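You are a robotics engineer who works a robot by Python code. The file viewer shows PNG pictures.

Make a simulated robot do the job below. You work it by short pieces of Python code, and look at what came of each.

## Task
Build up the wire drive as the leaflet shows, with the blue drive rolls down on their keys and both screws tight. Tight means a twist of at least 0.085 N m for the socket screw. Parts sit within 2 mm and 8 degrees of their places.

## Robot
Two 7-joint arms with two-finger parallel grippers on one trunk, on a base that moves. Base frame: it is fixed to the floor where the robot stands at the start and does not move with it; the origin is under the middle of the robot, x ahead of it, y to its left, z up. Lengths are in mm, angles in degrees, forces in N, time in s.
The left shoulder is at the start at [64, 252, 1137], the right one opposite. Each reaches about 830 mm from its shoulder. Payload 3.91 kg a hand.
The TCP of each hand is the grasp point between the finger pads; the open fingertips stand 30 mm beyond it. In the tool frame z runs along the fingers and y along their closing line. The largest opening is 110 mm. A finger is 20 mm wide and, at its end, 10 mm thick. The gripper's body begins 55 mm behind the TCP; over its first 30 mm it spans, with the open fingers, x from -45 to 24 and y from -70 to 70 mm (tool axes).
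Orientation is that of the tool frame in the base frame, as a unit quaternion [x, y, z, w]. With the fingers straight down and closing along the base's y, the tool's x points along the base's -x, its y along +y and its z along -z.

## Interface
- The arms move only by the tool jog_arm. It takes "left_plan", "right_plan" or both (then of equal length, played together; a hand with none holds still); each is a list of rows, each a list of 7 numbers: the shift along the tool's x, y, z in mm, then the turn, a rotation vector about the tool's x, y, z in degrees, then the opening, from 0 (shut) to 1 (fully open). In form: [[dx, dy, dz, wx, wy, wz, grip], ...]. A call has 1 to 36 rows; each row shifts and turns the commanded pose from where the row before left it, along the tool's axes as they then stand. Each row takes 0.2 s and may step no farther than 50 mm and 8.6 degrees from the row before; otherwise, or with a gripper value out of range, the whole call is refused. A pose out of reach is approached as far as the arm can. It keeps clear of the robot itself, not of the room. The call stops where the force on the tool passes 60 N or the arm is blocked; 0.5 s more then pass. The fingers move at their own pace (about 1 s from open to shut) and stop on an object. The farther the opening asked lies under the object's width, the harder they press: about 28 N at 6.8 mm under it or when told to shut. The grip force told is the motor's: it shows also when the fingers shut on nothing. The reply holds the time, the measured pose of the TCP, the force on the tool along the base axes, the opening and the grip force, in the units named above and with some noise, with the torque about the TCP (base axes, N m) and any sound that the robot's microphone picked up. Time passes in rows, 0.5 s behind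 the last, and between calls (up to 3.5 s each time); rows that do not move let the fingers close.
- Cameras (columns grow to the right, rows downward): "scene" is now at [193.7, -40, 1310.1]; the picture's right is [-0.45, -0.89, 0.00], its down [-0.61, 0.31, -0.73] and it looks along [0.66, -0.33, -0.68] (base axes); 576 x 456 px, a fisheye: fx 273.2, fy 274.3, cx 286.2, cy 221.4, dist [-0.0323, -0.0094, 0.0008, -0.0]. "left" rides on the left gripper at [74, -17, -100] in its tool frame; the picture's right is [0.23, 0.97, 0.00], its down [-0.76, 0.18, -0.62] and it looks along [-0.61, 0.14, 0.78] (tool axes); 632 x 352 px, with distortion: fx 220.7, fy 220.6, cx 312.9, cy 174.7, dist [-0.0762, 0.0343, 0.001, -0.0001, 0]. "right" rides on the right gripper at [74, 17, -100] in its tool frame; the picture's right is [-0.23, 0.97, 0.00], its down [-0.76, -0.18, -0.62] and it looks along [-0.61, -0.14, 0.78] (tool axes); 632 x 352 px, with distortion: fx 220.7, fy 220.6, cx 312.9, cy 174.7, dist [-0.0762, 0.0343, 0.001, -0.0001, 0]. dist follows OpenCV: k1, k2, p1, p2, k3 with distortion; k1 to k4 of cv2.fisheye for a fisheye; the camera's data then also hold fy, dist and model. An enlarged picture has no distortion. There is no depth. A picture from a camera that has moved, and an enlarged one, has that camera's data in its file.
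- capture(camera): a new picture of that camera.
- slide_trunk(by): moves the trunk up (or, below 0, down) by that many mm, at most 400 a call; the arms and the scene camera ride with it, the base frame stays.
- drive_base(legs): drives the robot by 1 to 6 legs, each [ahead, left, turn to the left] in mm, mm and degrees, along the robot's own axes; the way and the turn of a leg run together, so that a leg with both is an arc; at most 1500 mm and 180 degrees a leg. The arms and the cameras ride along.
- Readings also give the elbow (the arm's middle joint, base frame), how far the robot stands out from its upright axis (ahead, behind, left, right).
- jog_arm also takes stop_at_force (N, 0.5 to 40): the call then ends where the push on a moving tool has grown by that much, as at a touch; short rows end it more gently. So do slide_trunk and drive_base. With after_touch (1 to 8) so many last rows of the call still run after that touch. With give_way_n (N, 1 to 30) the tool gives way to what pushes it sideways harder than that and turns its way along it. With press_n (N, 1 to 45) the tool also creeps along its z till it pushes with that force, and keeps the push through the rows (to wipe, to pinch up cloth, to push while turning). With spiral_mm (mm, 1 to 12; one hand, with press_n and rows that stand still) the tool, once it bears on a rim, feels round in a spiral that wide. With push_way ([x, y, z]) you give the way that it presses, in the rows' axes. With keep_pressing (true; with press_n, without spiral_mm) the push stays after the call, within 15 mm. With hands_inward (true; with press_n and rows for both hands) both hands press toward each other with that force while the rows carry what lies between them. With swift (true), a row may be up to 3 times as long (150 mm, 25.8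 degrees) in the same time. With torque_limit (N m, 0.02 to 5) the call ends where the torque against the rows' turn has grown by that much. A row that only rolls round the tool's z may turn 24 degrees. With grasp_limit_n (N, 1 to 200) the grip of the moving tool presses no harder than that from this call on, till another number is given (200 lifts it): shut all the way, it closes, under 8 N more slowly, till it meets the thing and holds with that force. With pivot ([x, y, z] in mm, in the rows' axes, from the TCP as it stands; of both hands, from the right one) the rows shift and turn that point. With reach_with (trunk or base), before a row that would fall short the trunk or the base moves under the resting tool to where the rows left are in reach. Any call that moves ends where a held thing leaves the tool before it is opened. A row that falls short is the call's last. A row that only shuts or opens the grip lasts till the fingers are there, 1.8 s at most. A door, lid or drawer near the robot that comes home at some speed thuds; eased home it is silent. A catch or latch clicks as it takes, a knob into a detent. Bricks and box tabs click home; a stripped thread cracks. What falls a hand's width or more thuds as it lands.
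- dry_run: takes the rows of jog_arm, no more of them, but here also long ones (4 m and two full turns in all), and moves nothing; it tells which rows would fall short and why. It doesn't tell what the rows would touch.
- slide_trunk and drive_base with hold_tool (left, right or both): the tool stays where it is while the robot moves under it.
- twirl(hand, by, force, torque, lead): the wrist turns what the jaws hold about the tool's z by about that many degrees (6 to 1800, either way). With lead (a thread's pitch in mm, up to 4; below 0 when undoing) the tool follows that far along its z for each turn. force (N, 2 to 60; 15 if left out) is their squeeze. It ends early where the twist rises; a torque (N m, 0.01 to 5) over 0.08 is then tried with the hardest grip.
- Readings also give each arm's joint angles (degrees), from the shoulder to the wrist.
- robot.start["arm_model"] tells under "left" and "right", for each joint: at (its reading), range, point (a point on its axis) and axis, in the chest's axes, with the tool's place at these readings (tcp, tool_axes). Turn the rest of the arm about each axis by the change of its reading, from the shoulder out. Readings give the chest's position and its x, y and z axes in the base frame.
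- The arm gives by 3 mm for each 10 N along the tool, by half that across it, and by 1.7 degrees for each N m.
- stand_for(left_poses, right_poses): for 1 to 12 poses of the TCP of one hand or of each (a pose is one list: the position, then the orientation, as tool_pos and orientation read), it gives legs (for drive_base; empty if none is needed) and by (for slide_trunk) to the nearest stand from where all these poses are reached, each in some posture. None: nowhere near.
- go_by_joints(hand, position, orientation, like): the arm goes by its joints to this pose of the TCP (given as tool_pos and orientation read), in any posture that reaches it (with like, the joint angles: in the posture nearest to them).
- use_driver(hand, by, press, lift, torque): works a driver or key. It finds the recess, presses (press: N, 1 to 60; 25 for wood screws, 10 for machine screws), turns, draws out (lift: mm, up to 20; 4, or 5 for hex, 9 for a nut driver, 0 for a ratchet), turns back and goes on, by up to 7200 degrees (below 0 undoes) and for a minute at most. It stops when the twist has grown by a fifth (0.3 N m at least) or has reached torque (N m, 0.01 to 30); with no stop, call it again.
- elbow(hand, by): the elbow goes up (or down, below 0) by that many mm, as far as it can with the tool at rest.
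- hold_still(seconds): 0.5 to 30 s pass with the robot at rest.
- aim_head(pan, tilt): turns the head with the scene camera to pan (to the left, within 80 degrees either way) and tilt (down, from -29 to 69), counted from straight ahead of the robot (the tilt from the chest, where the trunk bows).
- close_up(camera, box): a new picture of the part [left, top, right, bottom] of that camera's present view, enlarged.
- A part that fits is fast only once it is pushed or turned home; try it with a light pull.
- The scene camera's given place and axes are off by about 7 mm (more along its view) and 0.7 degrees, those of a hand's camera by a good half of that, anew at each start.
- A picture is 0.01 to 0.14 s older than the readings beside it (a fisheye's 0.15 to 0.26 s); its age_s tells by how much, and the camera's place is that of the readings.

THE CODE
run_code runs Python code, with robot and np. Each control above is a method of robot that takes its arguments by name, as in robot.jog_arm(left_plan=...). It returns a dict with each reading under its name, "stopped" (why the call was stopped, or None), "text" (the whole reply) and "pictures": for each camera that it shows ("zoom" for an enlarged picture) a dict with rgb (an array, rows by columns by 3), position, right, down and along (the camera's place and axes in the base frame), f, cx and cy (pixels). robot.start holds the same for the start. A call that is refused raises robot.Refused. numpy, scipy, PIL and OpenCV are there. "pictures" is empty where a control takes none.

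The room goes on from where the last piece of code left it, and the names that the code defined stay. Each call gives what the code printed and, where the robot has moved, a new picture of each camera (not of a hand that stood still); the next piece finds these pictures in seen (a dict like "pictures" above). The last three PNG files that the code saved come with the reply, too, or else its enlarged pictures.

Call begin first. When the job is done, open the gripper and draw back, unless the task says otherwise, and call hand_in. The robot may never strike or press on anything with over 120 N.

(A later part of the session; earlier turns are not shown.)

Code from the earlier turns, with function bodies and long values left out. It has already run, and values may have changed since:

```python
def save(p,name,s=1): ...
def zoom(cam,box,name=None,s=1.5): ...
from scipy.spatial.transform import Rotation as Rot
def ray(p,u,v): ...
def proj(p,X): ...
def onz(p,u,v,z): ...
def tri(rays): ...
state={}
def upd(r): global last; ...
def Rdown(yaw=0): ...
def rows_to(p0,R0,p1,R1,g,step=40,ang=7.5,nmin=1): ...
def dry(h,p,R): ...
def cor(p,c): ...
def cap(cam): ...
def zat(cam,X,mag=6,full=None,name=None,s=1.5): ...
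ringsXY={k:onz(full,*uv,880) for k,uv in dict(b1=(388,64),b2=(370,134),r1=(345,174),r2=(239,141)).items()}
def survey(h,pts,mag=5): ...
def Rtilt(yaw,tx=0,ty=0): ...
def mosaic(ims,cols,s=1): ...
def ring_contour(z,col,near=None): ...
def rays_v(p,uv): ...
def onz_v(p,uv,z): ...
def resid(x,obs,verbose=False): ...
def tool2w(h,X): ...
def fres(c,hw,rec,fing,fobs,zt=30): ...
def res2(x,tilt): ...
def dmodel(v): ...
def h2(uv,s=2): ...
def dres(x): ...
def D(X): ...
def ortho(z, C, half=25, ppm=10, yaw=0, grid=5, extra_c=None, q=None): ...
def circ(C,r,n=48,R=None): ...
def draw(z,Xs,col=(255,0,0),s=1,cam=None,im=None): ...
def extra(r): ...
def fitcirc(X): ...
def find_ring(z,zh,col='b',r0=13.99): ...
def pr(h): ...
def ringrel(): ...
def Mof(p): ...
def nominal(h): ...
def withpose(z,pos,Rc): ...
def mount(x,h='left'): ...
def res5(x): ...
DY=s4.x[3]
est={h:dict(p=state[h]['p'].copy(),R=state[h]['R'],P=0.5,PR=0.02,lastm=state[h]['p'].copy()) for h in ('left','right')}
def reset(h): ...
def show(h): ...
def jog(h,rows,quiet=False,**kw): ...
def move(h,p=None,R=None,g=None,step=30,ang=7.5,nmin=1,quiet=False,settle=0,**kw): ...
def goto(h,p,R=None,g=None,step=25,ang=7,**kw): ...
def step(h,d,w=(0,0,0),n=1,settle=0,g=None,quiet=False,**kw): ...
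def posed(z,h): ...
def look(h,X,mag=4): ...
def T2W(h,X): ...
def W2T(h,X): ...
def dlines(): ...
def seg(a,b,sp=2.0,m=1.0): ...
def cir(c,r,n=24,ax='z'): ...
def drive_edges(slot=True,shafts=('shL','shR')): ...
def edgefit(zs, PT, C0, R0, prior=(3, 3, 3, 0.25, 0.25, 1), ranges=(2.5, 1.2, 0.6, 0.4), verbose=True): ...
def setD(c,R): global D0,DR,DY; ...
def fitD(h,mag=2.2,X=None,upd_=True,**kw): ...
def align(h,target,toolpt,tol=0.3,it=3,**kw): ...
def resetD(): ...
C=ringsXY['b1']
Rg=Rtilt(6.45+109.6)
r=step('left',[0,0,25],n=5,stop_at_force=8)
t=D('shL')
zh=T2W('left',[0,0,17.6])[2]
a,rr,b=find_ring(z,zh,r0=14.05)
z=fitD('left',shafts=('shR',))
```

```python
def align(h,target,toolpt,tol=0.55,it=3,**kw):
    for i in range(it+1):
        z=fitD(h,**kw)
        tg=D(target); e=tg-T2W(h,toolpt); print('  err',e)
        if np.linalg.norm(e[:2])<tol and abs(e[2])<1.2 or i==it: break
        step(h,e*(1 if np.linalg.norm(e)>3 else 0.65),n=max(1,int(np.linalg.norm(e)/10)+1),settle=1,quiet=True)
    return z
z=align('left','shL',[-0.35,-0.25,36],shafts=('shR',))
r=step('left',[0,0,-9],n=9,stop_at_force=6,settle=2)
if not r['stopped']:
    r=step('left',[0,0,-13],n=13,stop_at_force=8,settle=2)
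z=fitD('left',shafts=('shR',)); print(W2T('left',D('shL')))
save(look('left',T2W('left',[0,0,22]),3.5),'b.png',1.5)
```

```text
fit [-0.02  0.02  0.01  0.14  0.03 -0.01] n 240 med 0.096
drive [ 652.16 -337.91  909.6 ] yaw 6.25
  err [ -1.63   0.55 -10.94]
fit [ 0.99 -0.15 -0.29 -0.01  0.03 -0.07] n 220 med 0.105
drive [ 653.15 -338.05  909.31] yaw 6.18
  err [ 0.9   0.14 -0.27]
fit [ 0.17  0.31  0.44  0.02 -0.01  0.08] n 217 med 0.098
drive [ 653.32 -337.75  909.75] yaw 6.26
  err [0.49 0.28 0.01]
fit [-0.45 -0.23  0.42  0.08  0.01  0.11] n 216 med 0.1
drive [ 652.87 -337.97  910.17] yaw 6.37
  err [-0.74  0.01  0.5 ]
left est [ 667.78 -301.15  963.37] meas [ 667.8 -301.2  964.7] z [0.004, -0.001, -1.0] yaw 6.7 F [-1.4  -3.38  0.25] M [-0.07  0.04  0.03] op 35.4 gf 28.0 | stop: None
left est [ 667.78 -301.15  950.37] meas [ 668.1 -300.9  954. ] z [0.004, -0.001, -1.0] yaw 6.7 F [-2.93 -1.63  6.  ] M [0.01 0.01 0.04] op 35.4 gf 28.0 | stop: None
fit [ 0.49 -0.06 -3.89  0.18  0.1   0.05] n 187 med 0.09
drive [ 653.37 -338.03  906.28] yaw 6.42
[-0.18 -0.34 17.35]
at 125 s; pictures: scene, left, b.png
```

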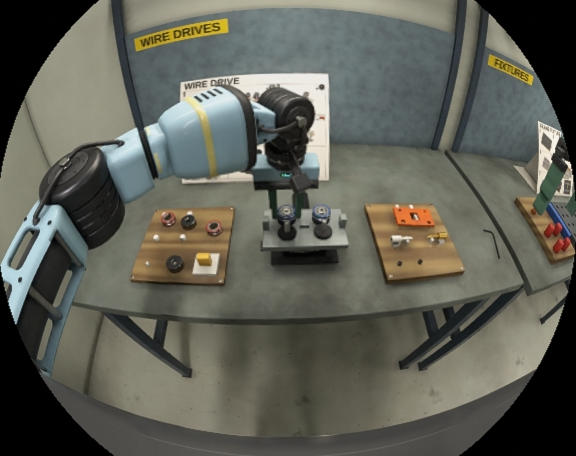

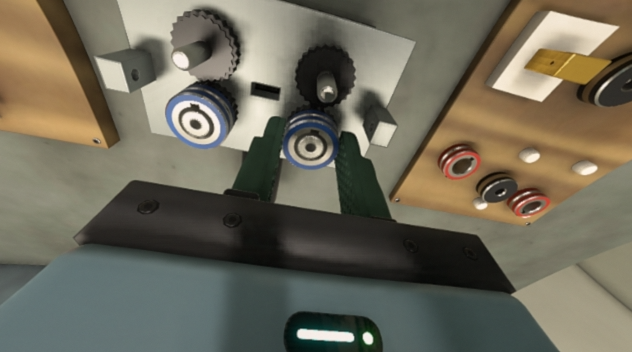

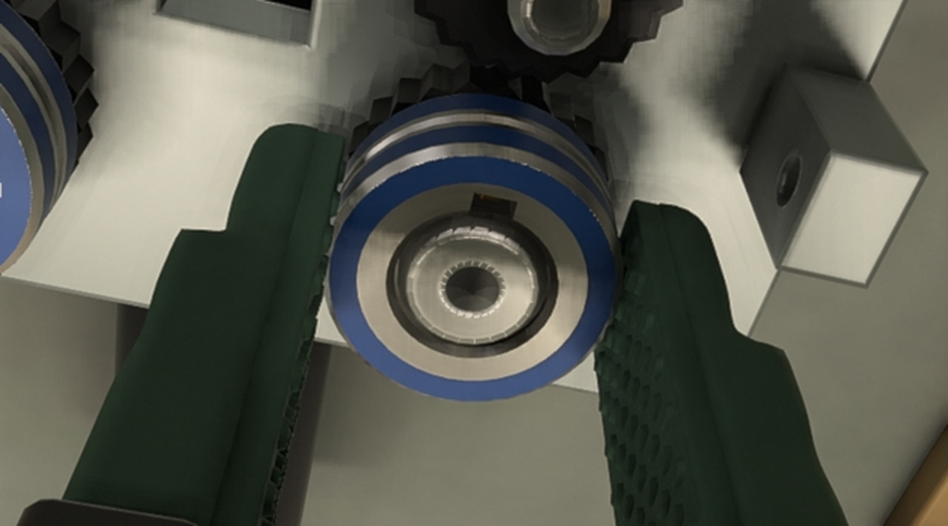

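```python
resetD()
step('left',[0,0,2],quiet=True)
jog('left',[[0,0,0,0,0,0,0.42]]*2,quiet=True)
step('left',[0,0,30],n=4,stop_at_force=8)
move('left',[650,-280,1015],quiet=True)
move('left',[600,-75,1010],Rtilt(6.45),quiet=True)
goto('left',[600,-75,950],Rtilt(6.45),g=0.8)
ims=[]
for c in ([565,-77,878.7],[672,-68,878.7]):
    z=look('left',c,3.5); ims.append(ortho(z,c,30,10,0))
save(mosaic(ims,2),'a.png')
```

```text
left est [ 667.71 -300.95  982.4 ] meas [ 667.5 -300.3  982.5] z [0.004, -0.002, -1.0] yaw 6.7 F [-0.1  0.3 -0.1] M [-0.03  0.    0.01] op 46.2 gf 0.0 | stop: None
left est [600.48 -74.94 950.1 ] meas [601.5 -74.8 950.3] z [0.0, -0.002, -1.0] yaw 6.6 F [-0.1  0.3 -0.9] M [-0.01 -0.02  0.03] op 88.0 gf 0.2 | stop: None
at 133 s; pictures: scene, left, a.png
```

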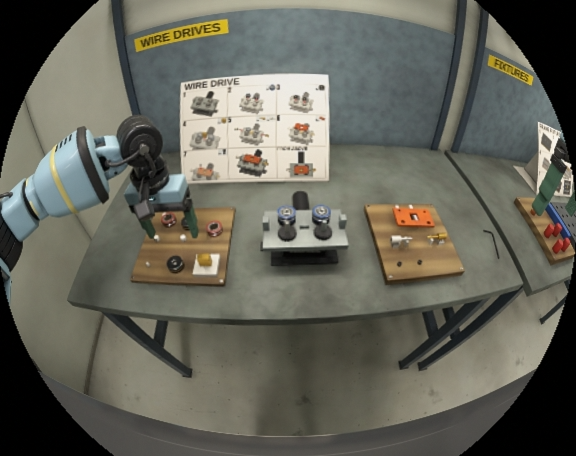

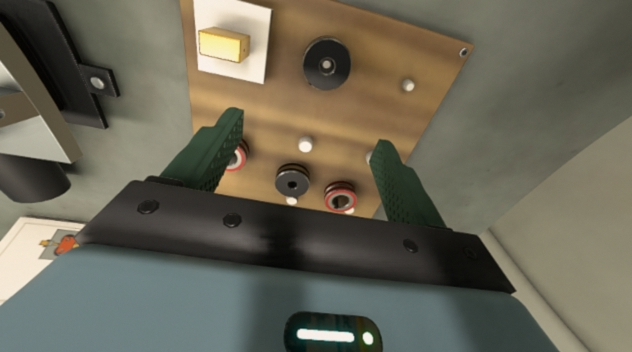

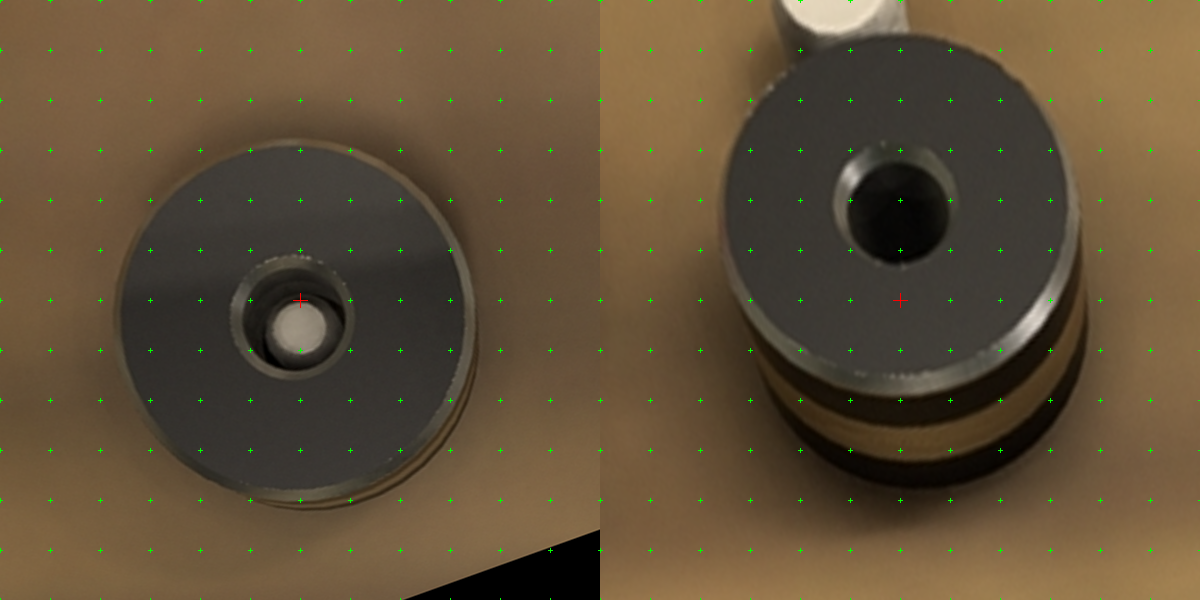

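```python
zg1=look('left',[565,-138,880],3); save(zg1,'a.png',2)
goto('left',[545,-110,960],Rtilt(6.45),g=0.8)
zg2=look('left',[565,-138,880],3.5); save(zg2,'b.png',2)
```

```text
left est [ 545.08 -109.76  959.79] meas [ 545.3 -109.1  959.2] z [-0.001, -0.0, -1.0] yaw 6.4 F [ 0.3 -0.5 -0.6] M [-0.04  0.02  0.04] op 88.0 gf 0.1 | stop: None
at 134 s; pictures: scene, left, a.png, b.png
```

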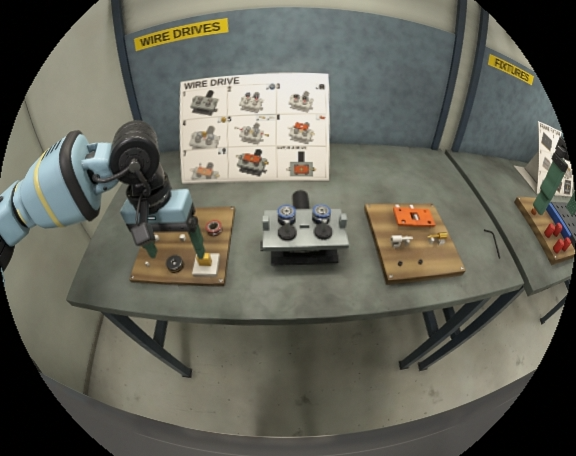

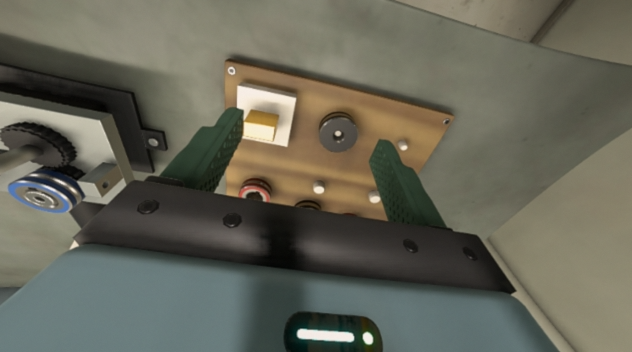

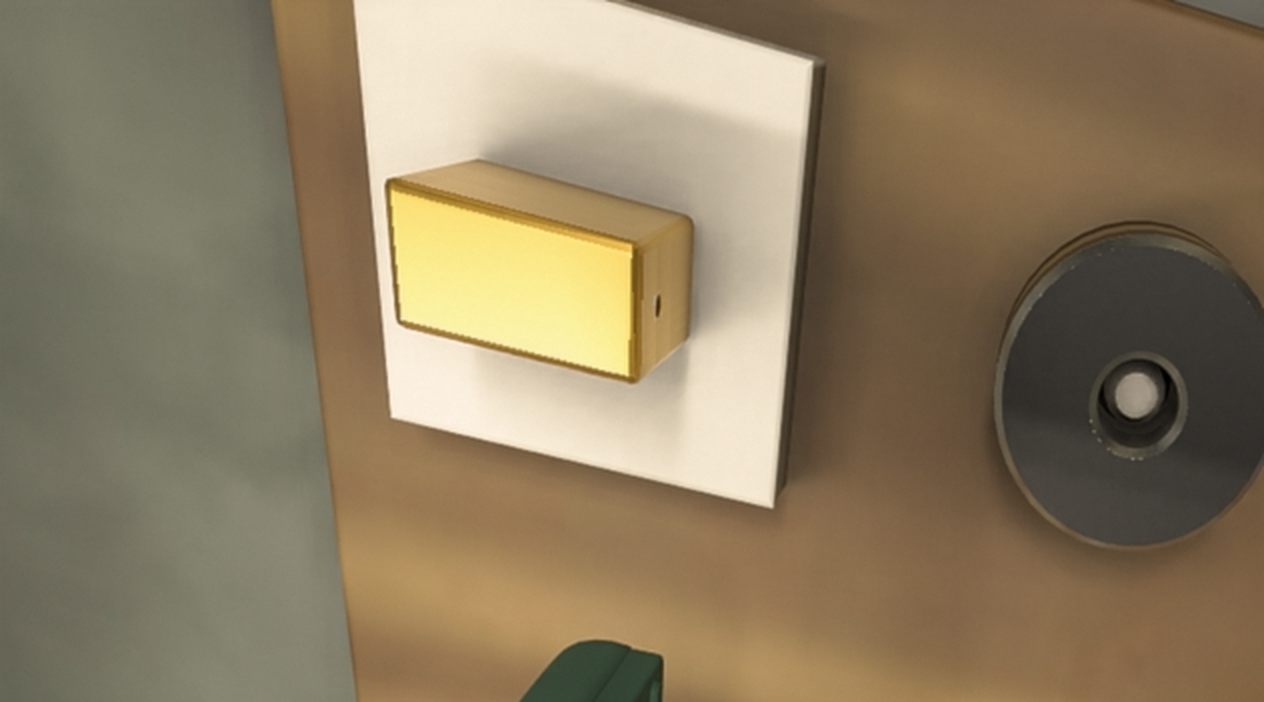

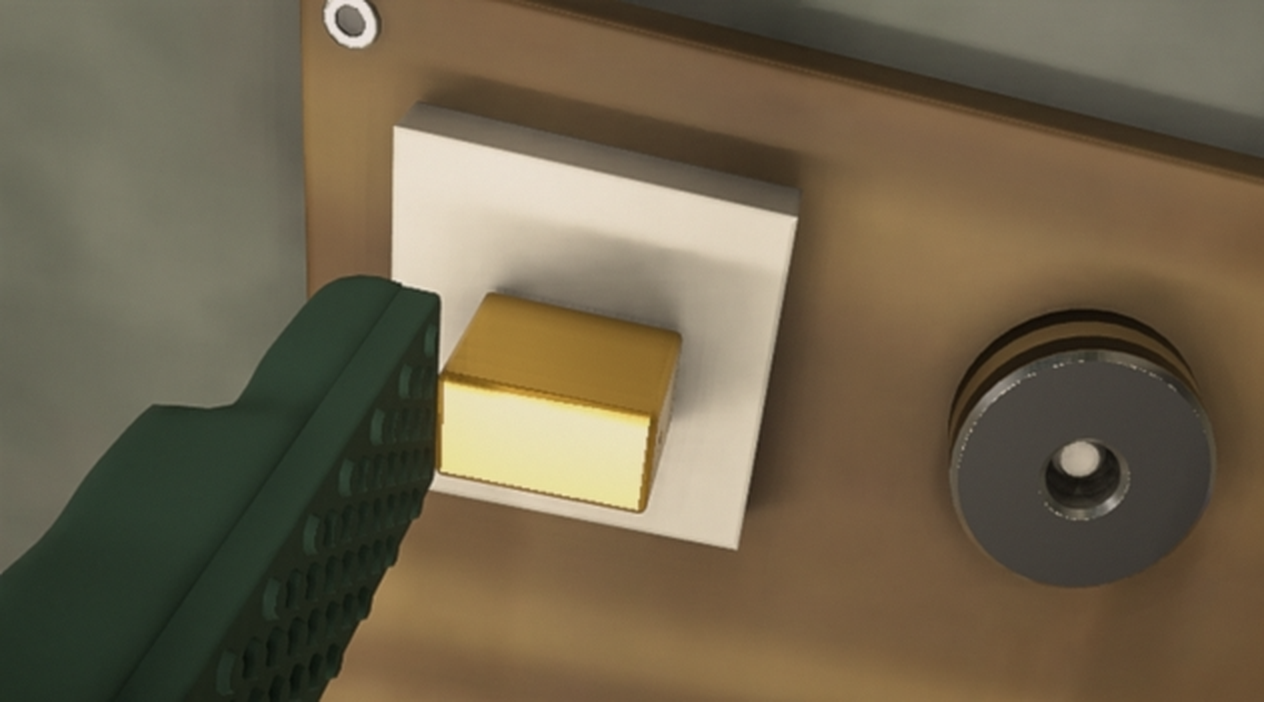

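```python
def tri2(za,a,zb,b,s=2): return tri([ray(za,*h2(a,s)),ray(zb,*h2(b,s))])
G={}
for n,a,b in [('topFR',(387,180),(441,375)),('topFL',(638,243),(652,414)),('topBL',(636,383),(643,513)),('topBR',(399,324),(437,473)),('botFR',(479,159),(490,292)),('botFL',(692,217),(682,334)),('hFL',(813,66),(797,217)),('hBL',(774,508),(738,549)),('black',(1138,406),(1086,478))]:
    G[n]=tri2(zg1,a,zg2,b); print(n,G[n])
def pick_black(c):
    Rg=Rtilt(6.45)
    goto('left',[c[0],c[1],930],Rg,g=0.42)
    z=look('left',[*c,878.7],3.5)
    E=[cir([0,0,0],17.25,48),cir([0,0,0],6.2,20)]; PT=(np.vstack([e[0] for e in E]),np.vstack([e[1] for e in E]))
    cc,_=edgefit(z,PT,np.array([*c,878.7]),Rot.identity(),prior=(3,3,0.3,.01,.01,.01),ranges=(2,1,0.5)); print('roll',cc)
    save(draw(z,[circ(cc,17.25),circ(cc,6.2)],s=1.5),'a.png')
    return cc,PT
cc,PTblack=pick_black([563.3,-76.3])
```

```text
topFR (array([ 566.74, -159.48,  895.54]), [0.27, 0.27])
topFL (array([ 563.86, -134.69,  894.44]), [0.35, 0.35])
topBL (array([ 577.28, -132.72,  895.23]), [0.19, 0.19])
topBR (array([ 580.16, -158.07,  895.27]), [0.26, 0.26])
botFR (array([ 566.41, -159.15,  870.6 ]), [0.32, 0.32])
botFL (array([ 563.43, -134.08,  871.37]), [0.12, 0.12])
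hFL (array([ 544.5 , -123.97,  868.1 ]), [0.12, 0.12])
hBL (array([ 593.98, -118.04,  869.97]), [0.14, 0.14])
black (array([563.92, -75.62, 874.46]), [0.12, 0.12])
left est [563.48 -76.21 929.95] meas [564.1 -75.9 929.8] z [-0.0, 0.0, -1.0] yaw 6.4 F [0.8 0.  0.5] M [0.   0.02 0.  ] op 46.6 gf 0.1 | stop: None
fit [-0.28 -0.68  1.63  0.    0.   -0.  ] n 41 med 0.081
roll [563.02 -76.98 880.33]
at 136 s; pictures: scene, left, a.png
```

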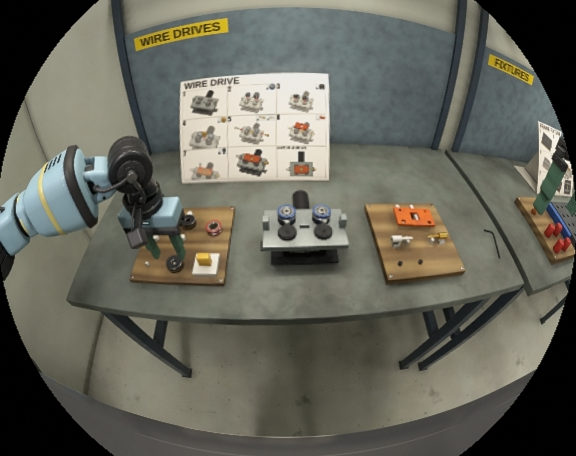

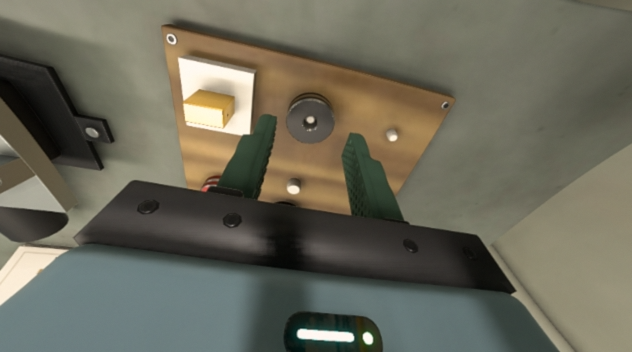

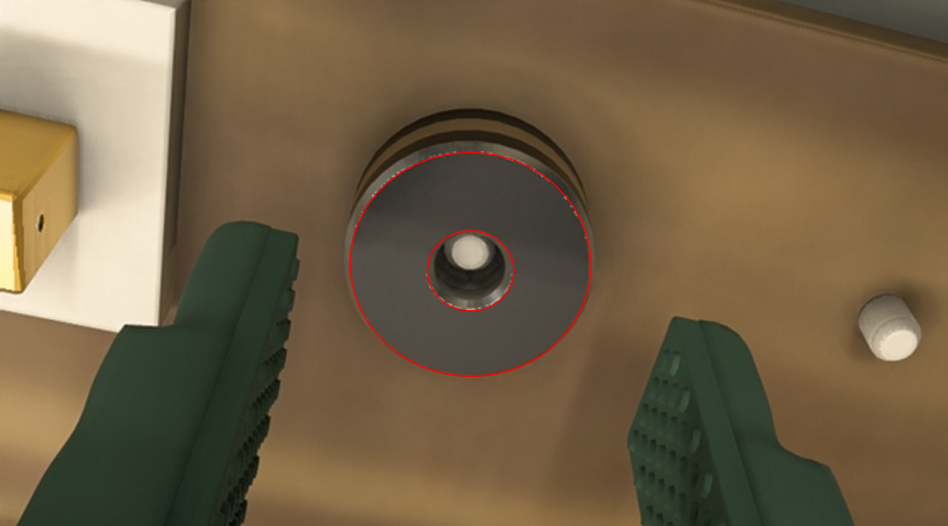

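```python
def grab_roll(x,y,z=896):
    r=move('left',[x,y,z],Rtilt(6.45),g=0.42,step=8,stop_at_force=6)
    assert not r['stopped']
    jog('left',[[0,0,0,0,0,0,0.0]]*3)
    r=step('left',[0,0,25],n=5,stop_at_force=8)
    assert not r['stopped']
    move('left',[x,y,1020],quiet=True)
def held_black():
    z=look('left',T2W('left',[0,0,18]),3.5)
    E=[cir([0,0,0],17.4,48),cir([0,0,0],6.25,20)]; PT=(np.vstack([e[0] for e in E]),np.vstack([e[1] for e in E]))
    c,_=edgefit(z,PT,T2W('left',[0,0,17.5]),Rot.identity(),prior=(3,3,0.1,.01,.01,.01),ranges=(1.5,0.8,0.5))
    save(draw(z,[circ(c,17.4),circ(c,6.25)],s=1.5),'b.png'); t=W2T('left',c); print('held',t); return t
grab_roll(563.6,-76.8)
t=D('pinR')
move('left',[t[0],t[1],1020],Rtilt(DY),quiet=True)
goto('left',[t[0],t[1],t[2]+33.3+12],Rtilt(DY))
hb=held_black()
z=fitD('left',shafts=('shL',)); save(draw(z,dlines(),s=2),'a.png'); print(W2T('left',D('pinR')))
```

```text
left est [563.53 -76.71 895.71] meas [563.3 -76.4 894.7] z [0.0, -0.0, -1.0] yaw 6.5 F [0.3 0.  0.1] M [-0.03 -0.01  0.  ] op 46.6 gf 0.1 | stop: None
left est [563.53 -76.71 895.71] meas [563.4 -76.4 894.6] z [0.0, -0.0, -1.0] yaw 6.5 F [-0.27  0.34  0.15] M [ 0.   -0.03  0.01] op 36.2 gf 27.7 | stop: None
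left est [563.12 -76.52 920.56] meas [561.6 -75.8 920. ] z [0.0, -0.0, -1.0] yaw 6.6 F [-0.1  0.2 -1.8] M [ 0.   -0.03  0.  ] op 36.2 gf 27.5 | stop: None
left est [ 638.86 -374.5   991.2 ] meas [ 639.1 -373.6  991.2] z [0.001, -0.001, -1.0] yaw 6.4 F [ 0.2  0.5 -1. ] M [-0.02  0.02  0.01] op 36.2 gf 27.7 | stop: None
fit [-0.11 -0.22 -0.01 -0.    0.   -0.  ] n 48 med 0.088
held [ 0.13 -0.2  17.51]
fit [-0.49 -0.21  0.08  0.09  0.08  0.2 ] n 220 med 0.073
drive [ 652.81 -338.51  911.08] yaw 6.65
[ 0.54 -0.65 45.25]
at 145 s; pictures: scene, left, b.png, a.png
```

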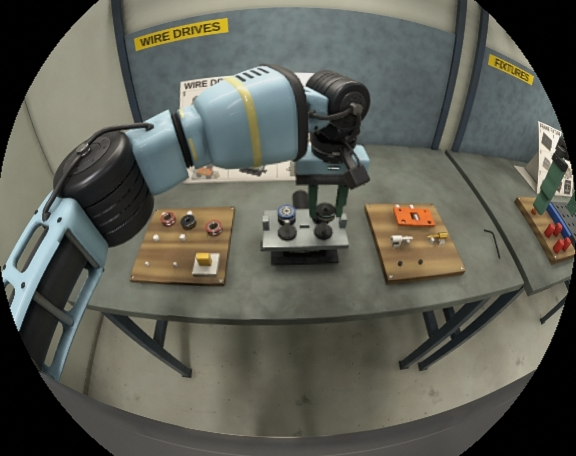

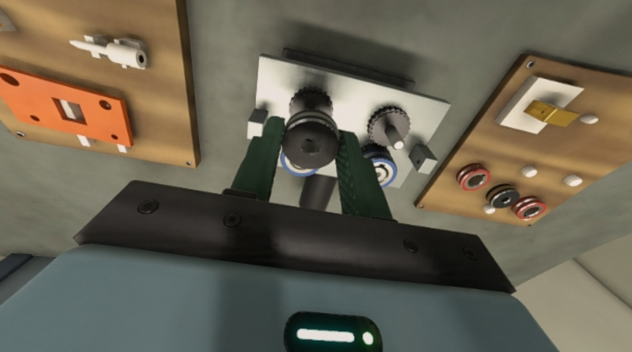

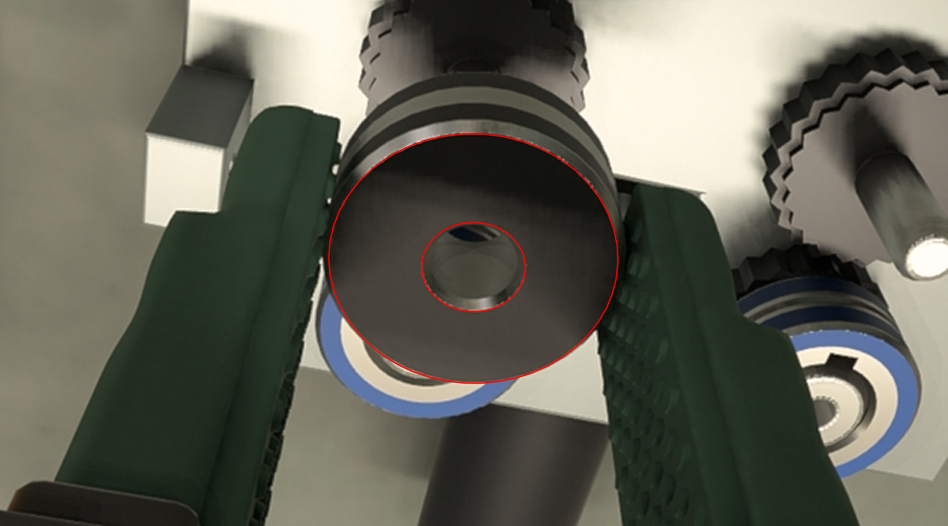

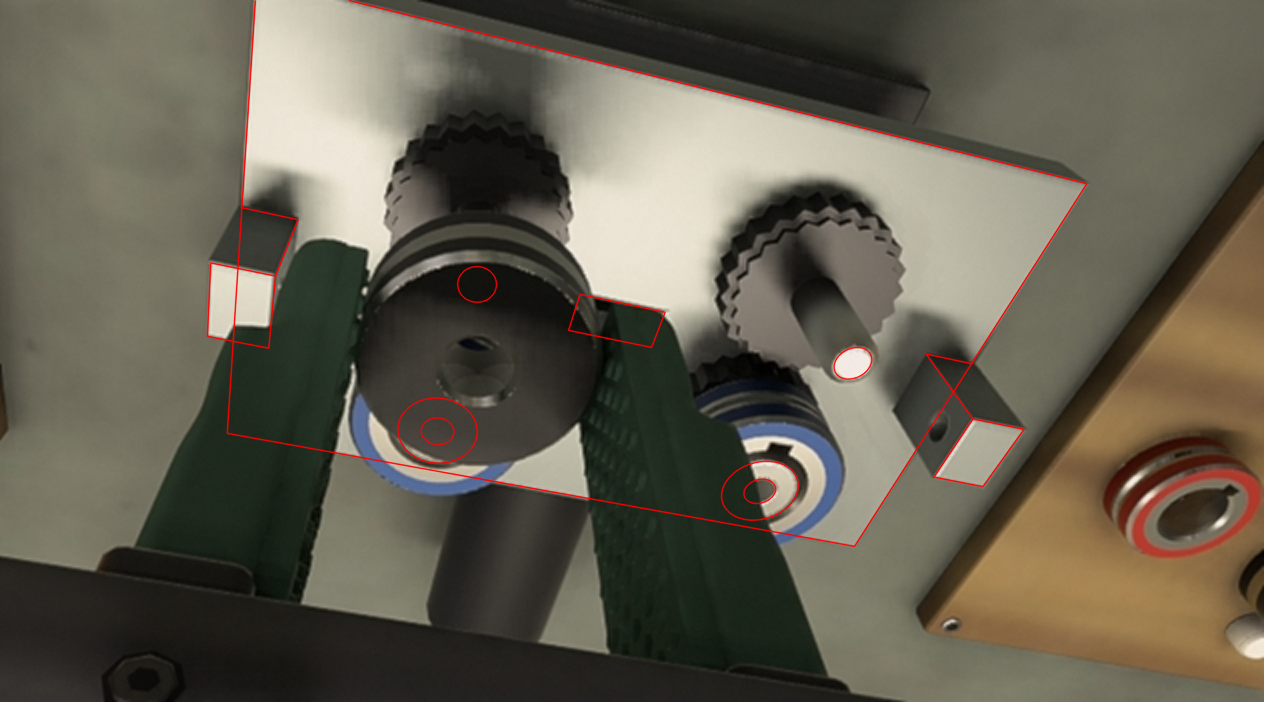

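```python
def put_black(pin,hb,sh):
    z=align('left',pin,[hb[0],hb[1],36],shafts=sh)
    r=step('left',[0,0,-9],n=9,stop_at_force=6,settle=2)
    if r['stopped']: return
    F=np.array(last['left_mean force']); step('left',[F[0]*0.15,F[1]*0.15,0],quiet=True)
    r=step('left',[0,0,-20.5],n=20,stop_at_force=8,settle=2)
    z=fitD('left',shafts=sh); print(W2T('left',D(pin)))
    save(look('left',T2W('left',[0,0,22]),3.5),'b.png',1.5)
    save(look('scene',D([0,0,15]),7),'a.png',1.5)
put_black('pinR',hb,())
```

```text
fit [-0.01  0.01  0.12 -0.01 -0.01 -0.02] n 210 med 0.067
drive [ 652.8  -338.5   911.21] yaw 6.63
  err [-0.43 -0.43 -9.09]
fit [ 0.28  0.14  0.07 -0.04 -0.11 -0.1 ] n 190 med 0.08
drive [ 653.09 -338.36  911.28] yaw 6.53
  err [-0.16  0.5   0.07]
left est [ 638.61 -375.09  972.89] meas [ 638.1 -374.6  972.1] z [0.001, -0.002, -1.0] yaw 6.3 F [ 1.93 -1.83 -0.82] M [-0.07 -0.03 -0.02] op 36.2 gf 27.7 | stop: None
left est [ 638.88 -375.29  952.47] meas [ 638.8 -375.   952.8] z [0.001, -0.002, -1.0] yaw 6.2 F [-0.04 -0.2  -0.56] M [-0.04  0.01  0.01] op 36.2 gf 28.0 | stop: None
fit [ 0.22 -0.95 -2.23  0.22  0.13  0.01] n 161 med 0.075
drive [ 653.31 -339.31  909.05] yaw 6.53
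[ 0.09 -0.78  8.63]
at 153 s; pictures: scene, left, b.png, a.png
```

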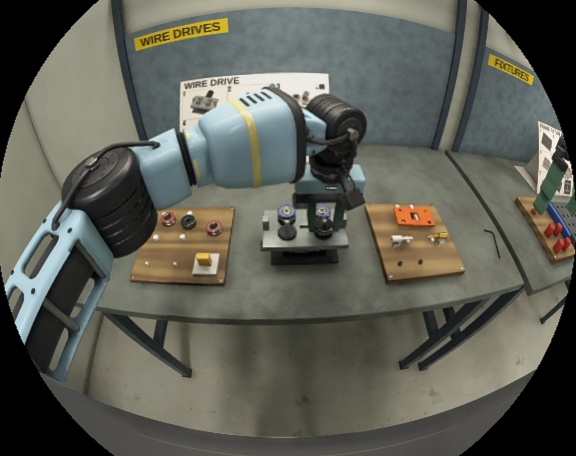

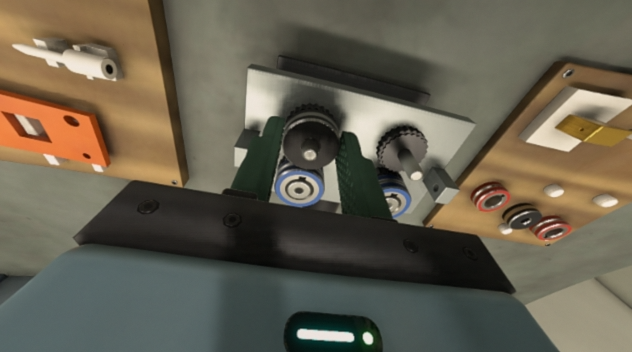

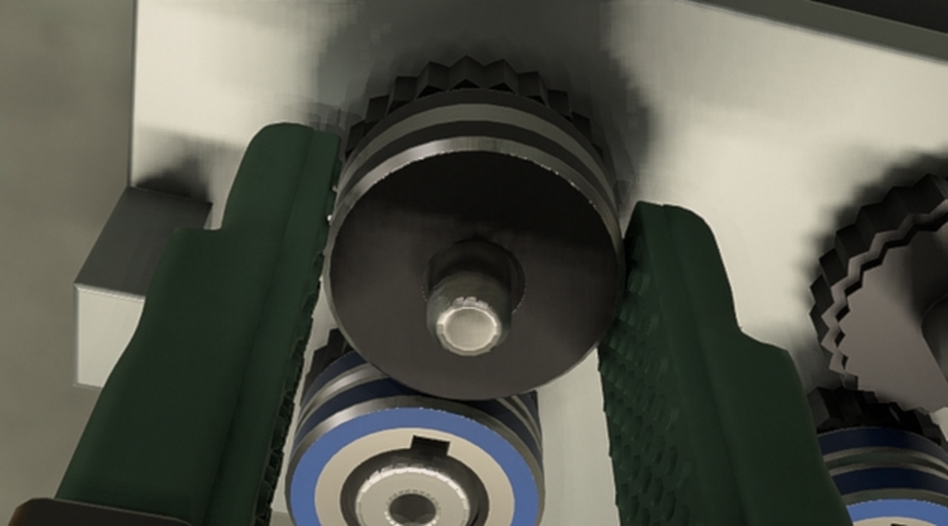

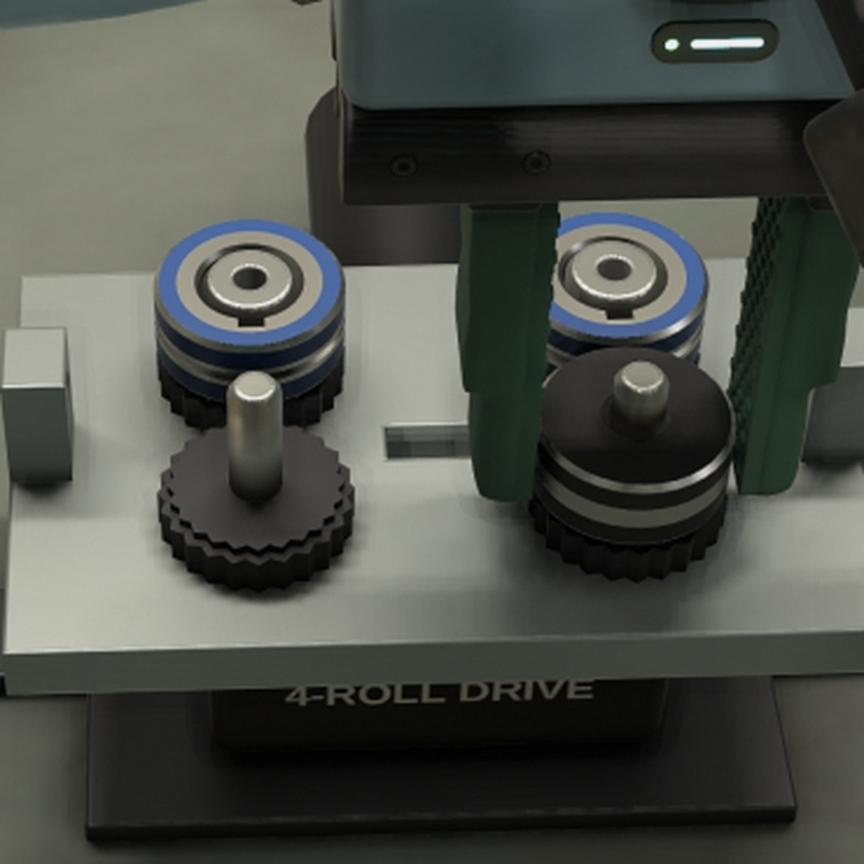

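```python
r=step('left',[0,0,-2.5],n=4,stop_at_force=5,settle=2)
z=fitD('left',shafts=()); print(W2T('left',D('pinR')))
resetD()
step('left',[0,0,1.5],quiet=True)
jog('left',[[0,0,0,0,0,0,0.42]]*2,quiet=True)
step('left',[0,0,35],n=4,stop_at_force=8)
move('left',[640,-350,1015],quiet=True)
move('left',[681,-68,1010],Rtilt(6.45),quiet=True)
cc,_=pick_black([681.6,-67.6])
```

```text
left est [ 638.7 -375.1  952.8] meas [ 638.7 -375.1  952.8] z [0.0, -0.002, -1.0] yaw 6.2 F [ 0.  -0.6 -0.6] M [-0.03 -0.02  0.  ] op 36.2 gf 28.0 | stop: stopped in row 5 (left hand): the force on the tool changed by as much as was asked; the commanded pose now lies on the row's line, as far along as the tool got
    ["stopped in row 5 (left hand): the force on the tool changed by as much as was asked; the commanded pose now lies on the row's line, as far along as the tool got"]
fit [-0.14  0.26  0.49  0.05  0.21 -0.05] n 163 med 0.063
drive [ 653.17 -339.05  909.54] yaw 6.48
[ 0.   -0.61  8.34]
left est [ 638.45 -374.64  990.03] meas [ 638.2 -374.1  992. ] z [0.0, -0.002, -1.0] yaw 6.2 F [-0.1  0.3 -0.4] M [-0.05  0.01  0.01] op 46.3 gf 0.2 | stop: None
left est [681.91 -67.7  930.03] meas [682.5 -67.9 930.1] z [0.001, -0.001, -1.0] yaw 6.5 F [0.3 0.4 0.4] M [ 0.   -0.03 -0.02] op 46.3 gf 0.1 | stop: None
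fit [ 1.18  1.21  0.57  0.    0.   -0.  ] n 63 med 0.053
roll [682.78 -66.39 879.27]
at 162 s; pictures: scene, left, a.png
```

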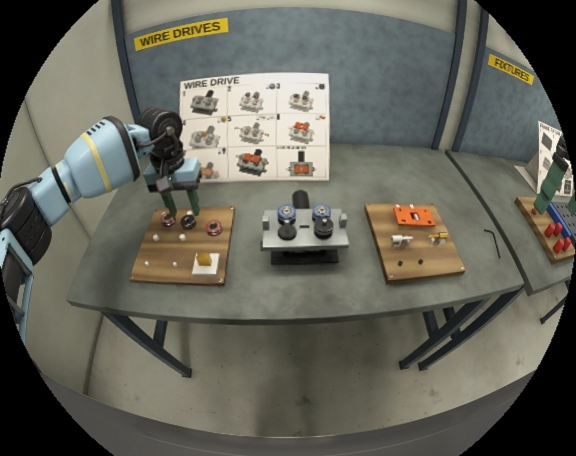

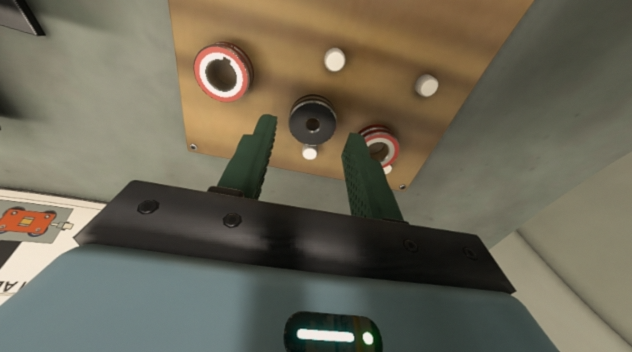

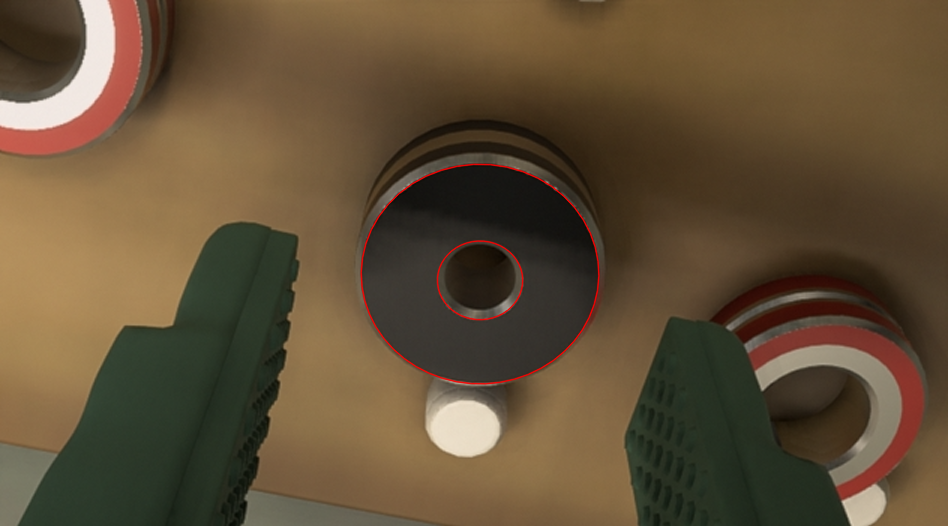

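```python
grab_roll(683.1,-66.5,896)
t=D('pinL')
move('left',[t[0],t[1],1020],Rtilt(DY),quiet=True)
goto('left',[t[0],t[1],t[2]+33.3+12],Rtilt(DY))
hb=held_black()
if np.linalg.norm(hb[:2])<2:
    put_black('pinL',hb,())
```

```text
left est [683.45 -66.5  895.65] meas [684.3 -66.5 894.8] z [0.0, -0.001, -1.0] yaw 6.5 F [0.3 0.4 0.6] M [-0.01 -0.03 -0.01] op 46.3 gf 0.1 | stop: None
left est [683.45 -66.5  895.65] meas [684.3 -66.7 895.1] z [0.0, -0.001, -1.0] yaw 6.5 F [ 0.05 -0.18 -0.15] M [0.01 0.01 0.02] op 36.3 gf 27.5 | stop: None
left est [683.34 -66.35 920.84] meas [683.  -65.9 921.4] z [0.0, -0.001, -1.0] yaw 6.4 F [ 0.6 -0.6 -1.6] M [-0.03  0.    0.  ] op 36.3 gf 28.4 | stop: None
left est [ 630.93 -305.85  991.2 ] meas [ 631.2 -304.8  990.3] z [-0.0, -0.0, -1.0] yaw 6.4 F [ 0.3  0.  -1.8] M [0.02 0.05 0.01] op 36.3 gf 28.1 | stop: None
fit [-1.05 -0.31  0.    0.    0.    0.  ] n 45 med 0.055
held [ 1.07 -0.19 17.5 ]
fit [-0.66 -0.31 -1.27 -0.17  0.06 -0.34] n 190 med 0.085
drive [ 652.64 -338.61  909.73] yaw 6.11
  err [  0.62   0.23 -10.64]
fit [ 0.91 -0.11  0.78 -0.03  0.07  0.14] n 177 med 0.078
drive [ 653.55 -338.72  910.51] yaw 6.26
  err [ 1.01 -0.73  0.84]
fit [ 0.4   0.65 -0.11  0.04  0.13  0.05] n 176 med 0.069
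drive [ 653.95 -338.06  910.4 ] yaw 6.31
  err [0.84 0.11 0.36]
fit [-0.45  0.27 -0.5   0.09  0.15  0.06] n 182 med 0.086
drive [ 653.5  -337.8   909.89] yaw 6.36
  err [0.02 0.39 0.01]
left est [ 632.28 -305.59  971.91] meas [ 632.1 -305.7  972. ] z [-0.0, 0.003, -1.0] yaw 6.7 F [ 0.08  0.1  -1.23] M [0.03 0.   0.01] op 36.3 gf 28.2 | stop: None
left est [ 632.24 -305.79  951.82] meas [ 632.  -306.7  953.5] z [-0.0, 0.004, -1.0] yaw 6.7 F [-0.14  0.63  0.76] M [-0.02 -0.02  0.01] op 36.3 gf 27.9 | stop: None
fit [-0.15 -0.29 -1.58  0.16  0.27  0.04] n 140 med 0.045
drive [ 653.35 -338.09  908.32] yaw 6.40
[1.04 0.17 8.41]
at 181 s; pictures: scene, left, b.png, a.png
```

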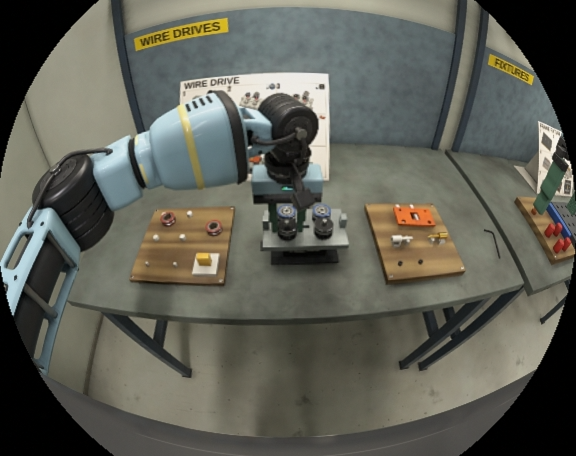

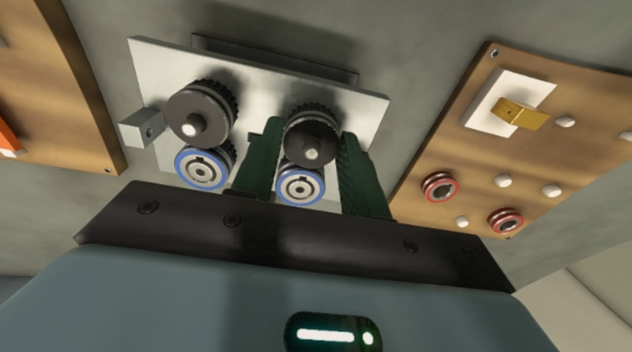

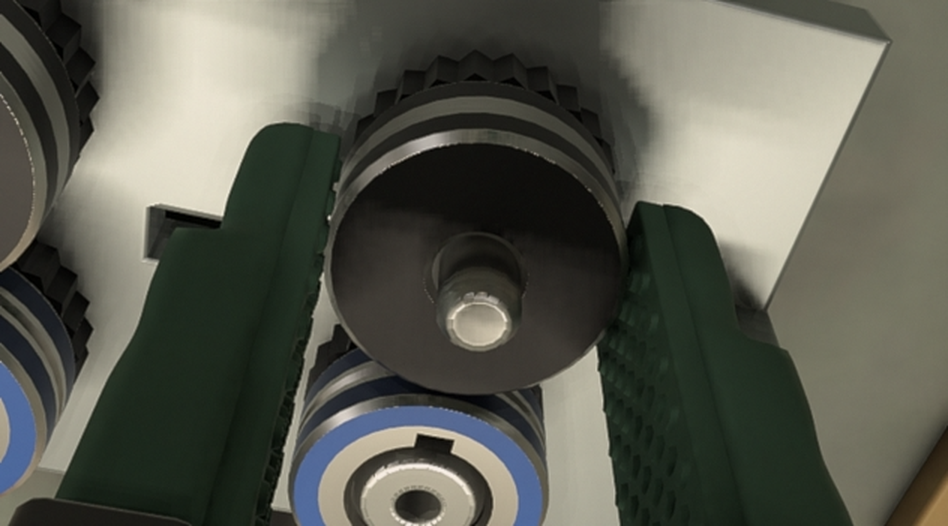

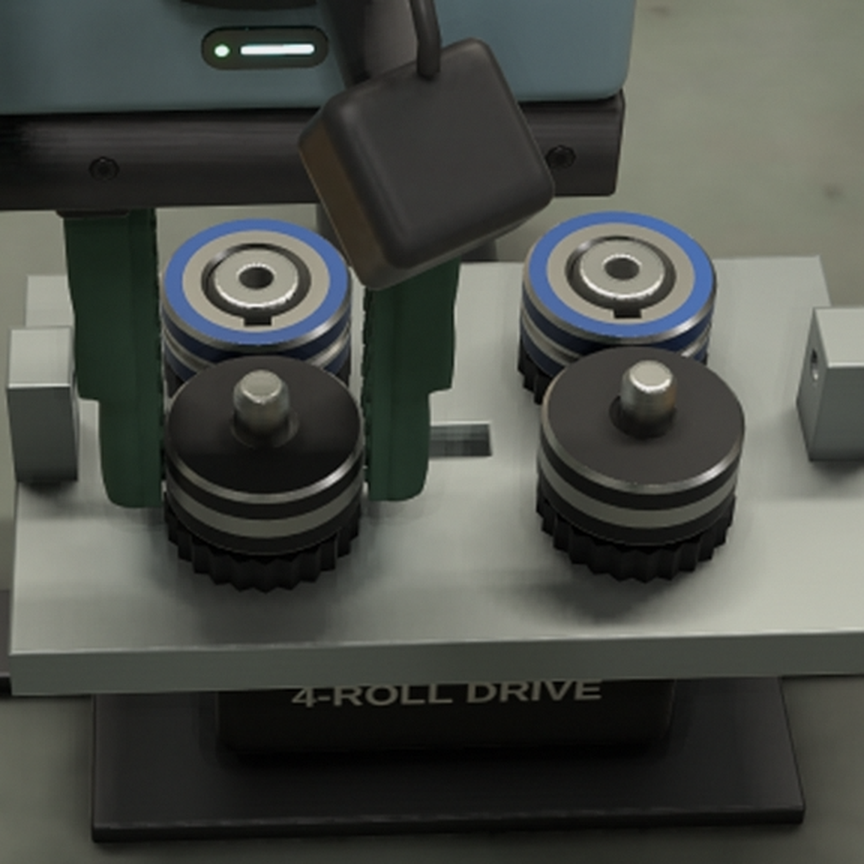

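```python
resetD()
step('left',[0,0,0.5],quiet=True)
jog('left',[[0,0,0,0,0,0,0.42]]*2,quiet=True)
step('left',[0,0,35],n=4,stop_at_force=8)
move('left',[625,-280,1015],quiet=True)
Rg=Rtilt(96.4)
move('left',[572,-146,1010],Rg,quiet=True)
goto('left',[572,-146.2,940],Rg,g=0.28)
def box_edges(hx,hy,z=0,sp=1.2):
    c=[[-hx,hy,z],[-hx,-hy,z],[hx,-hy,z],[hx,hy,z]]; E=[seg(c[i],c[(i+1)%4],sp) for i in range(4)]
    return np.vstack([e[0] for e in E]),np.vstack([e[1] for e in E])
def box_lines(C,R,hx,hy,z0,z1):
    c=lambda z:np.array([[-hx,hy,z],[-hx,-hy,z],[hx,-hy,z],[hx,hy,z],[-hx,hy,z]])
    return [C+R.apply(c(z0)),C+R.apply(c(z1))]
z=look('left',[572,-146,885],4)
save(draw(z,box_lines(np.array([572,-146.2,895]),Rot.from_euler('z',6.4,degrees=True),6.8,12.6,0,-24),s=2),'a.png')
save(ortho(z,[572,-146.2,895],22,14,6.4),'b.png')
```

```text
left est [ 631.85 -305.83  987.1 ] meas [ 630.4 -306.1  986.6] z [-0.0, 0.003, -1.0] yaw 6.7 F [ 0.1  1.  -0.8] M [-0.03  0.02  0.  ] op 46.3 gf 0.0 | stop: None
left est [ 572.42 -146.13  939.83] meas [ 573.2 -146.   939.5] z [0.0, -0.001, -1.0] yaw 96.4 F [ 0.5  0.6 -1. ] M [-0.02 -0.02 -0.01] op 31.5 gf 0.1 | stop: None
at 189 s; pictures: scene, left, a.png, b.png
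```

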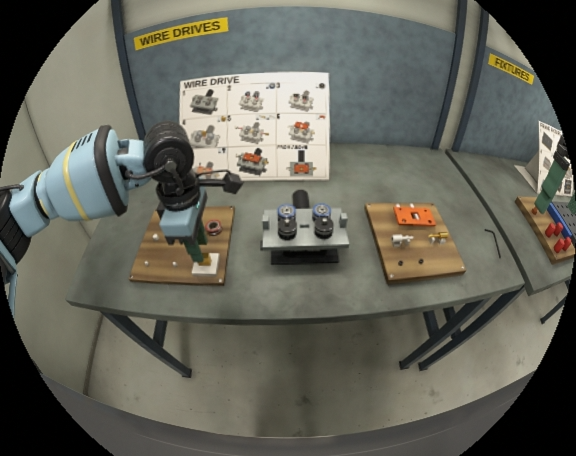

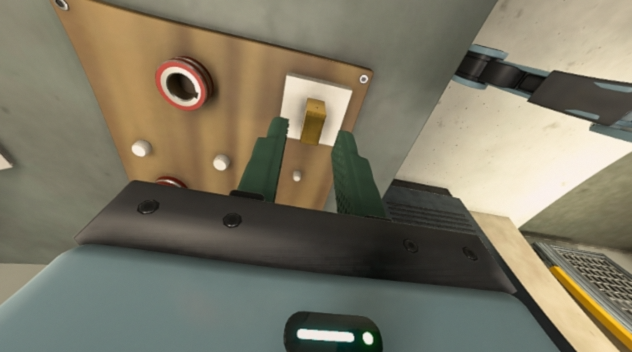

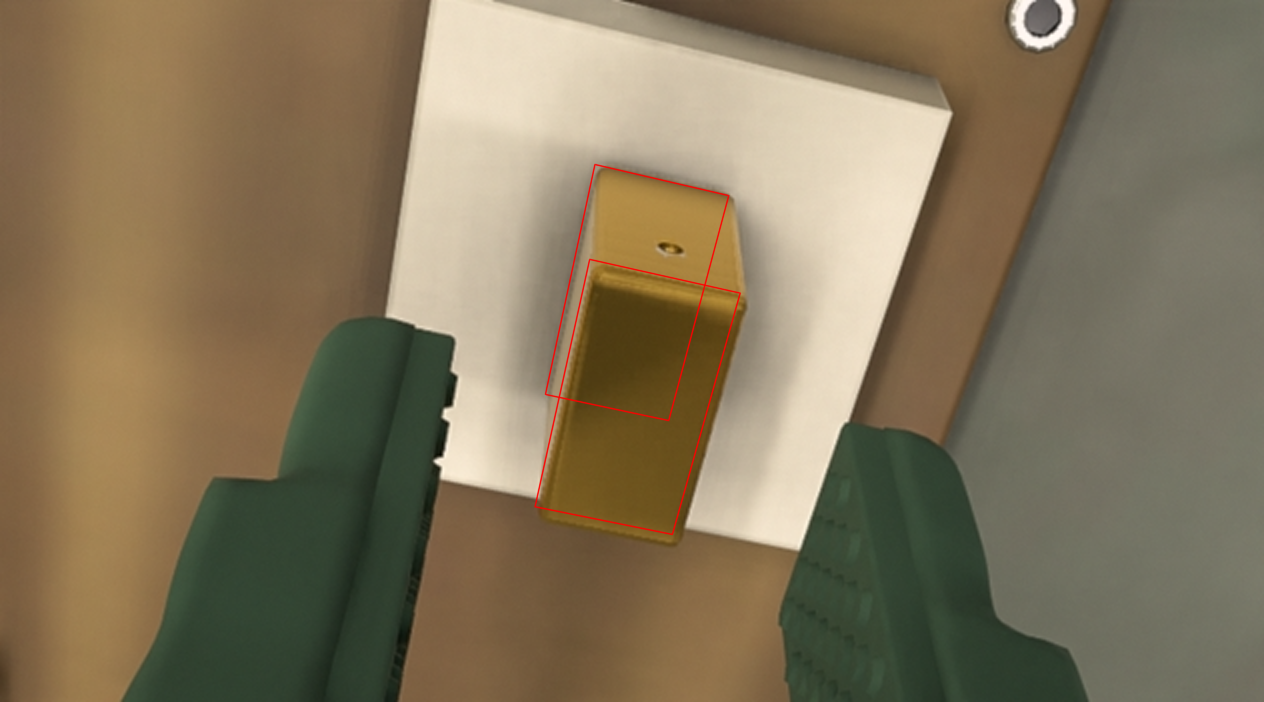

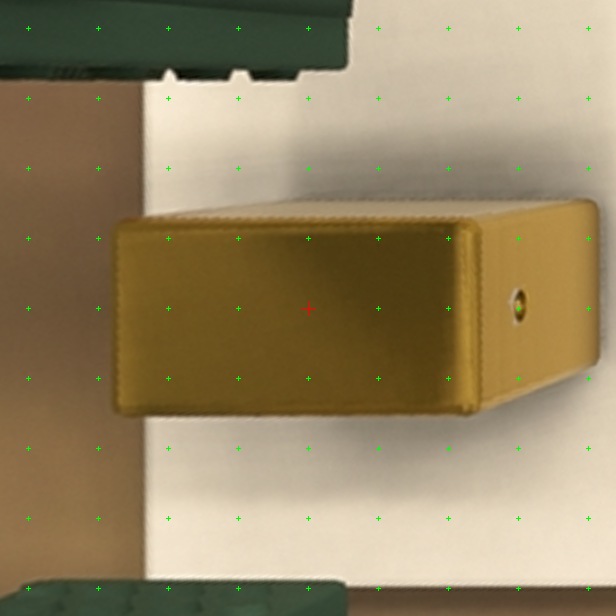

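```python
r=move('left',[571.4,-145.5,909],Rg,g=0.24,step=8,stop_at_force=6)
assert not r['stopped']
jog('left',[[0,0,0,0,0,0,0.0]]*3)
r=step('left',[0,0,20],n=10,stop_at_force=8)
assert not r['stopped']
move('left',[571,-146,1015],quiet=True,settle=2)
z=look('left',T2W('left',[0,0,28]),4); zguide=z
save(draw(z,box_lines(T2W('left',[0,0,14]),est['left']['R'],13,7,0,24),s=2),'a.png')
save(look('scene',T2W('left',[0,0,30]),12),'b.png',1.5)
```

```text
left est [ 571.37 -145.67  908.97] meas [ 571.3 -146.1  908.9] z [0.0, -0.002, -1.0] yaw 96.4 F [ 0.7 -0.4 -0.2] M [-0.02  0.01  0.01] op 26.3 gf 0.0 | stop: None
left est [ 571.37 -145.67  908.97] meas [ 571.3 -146.2  908.9] z [0.0, -0.002, -1.0] yaw 96.4 F [-0.12 -0.15 -0.18] M [-0.02  0.01  0.  ] op 13.2 gf 27.3 | stop: None
left est [ 571.04 -145.7   929.05] meas [ 570.  -145.8  929.3] z [0.0, -0.003, -1.0] yaw 96.4 F [ 0.2 -0.3 -1.1] M [0.   0.02 0.  ] op 13.2 gf 28.1 | stop: None
at 195 s; pictures: scene, left, a.png, b.png
```

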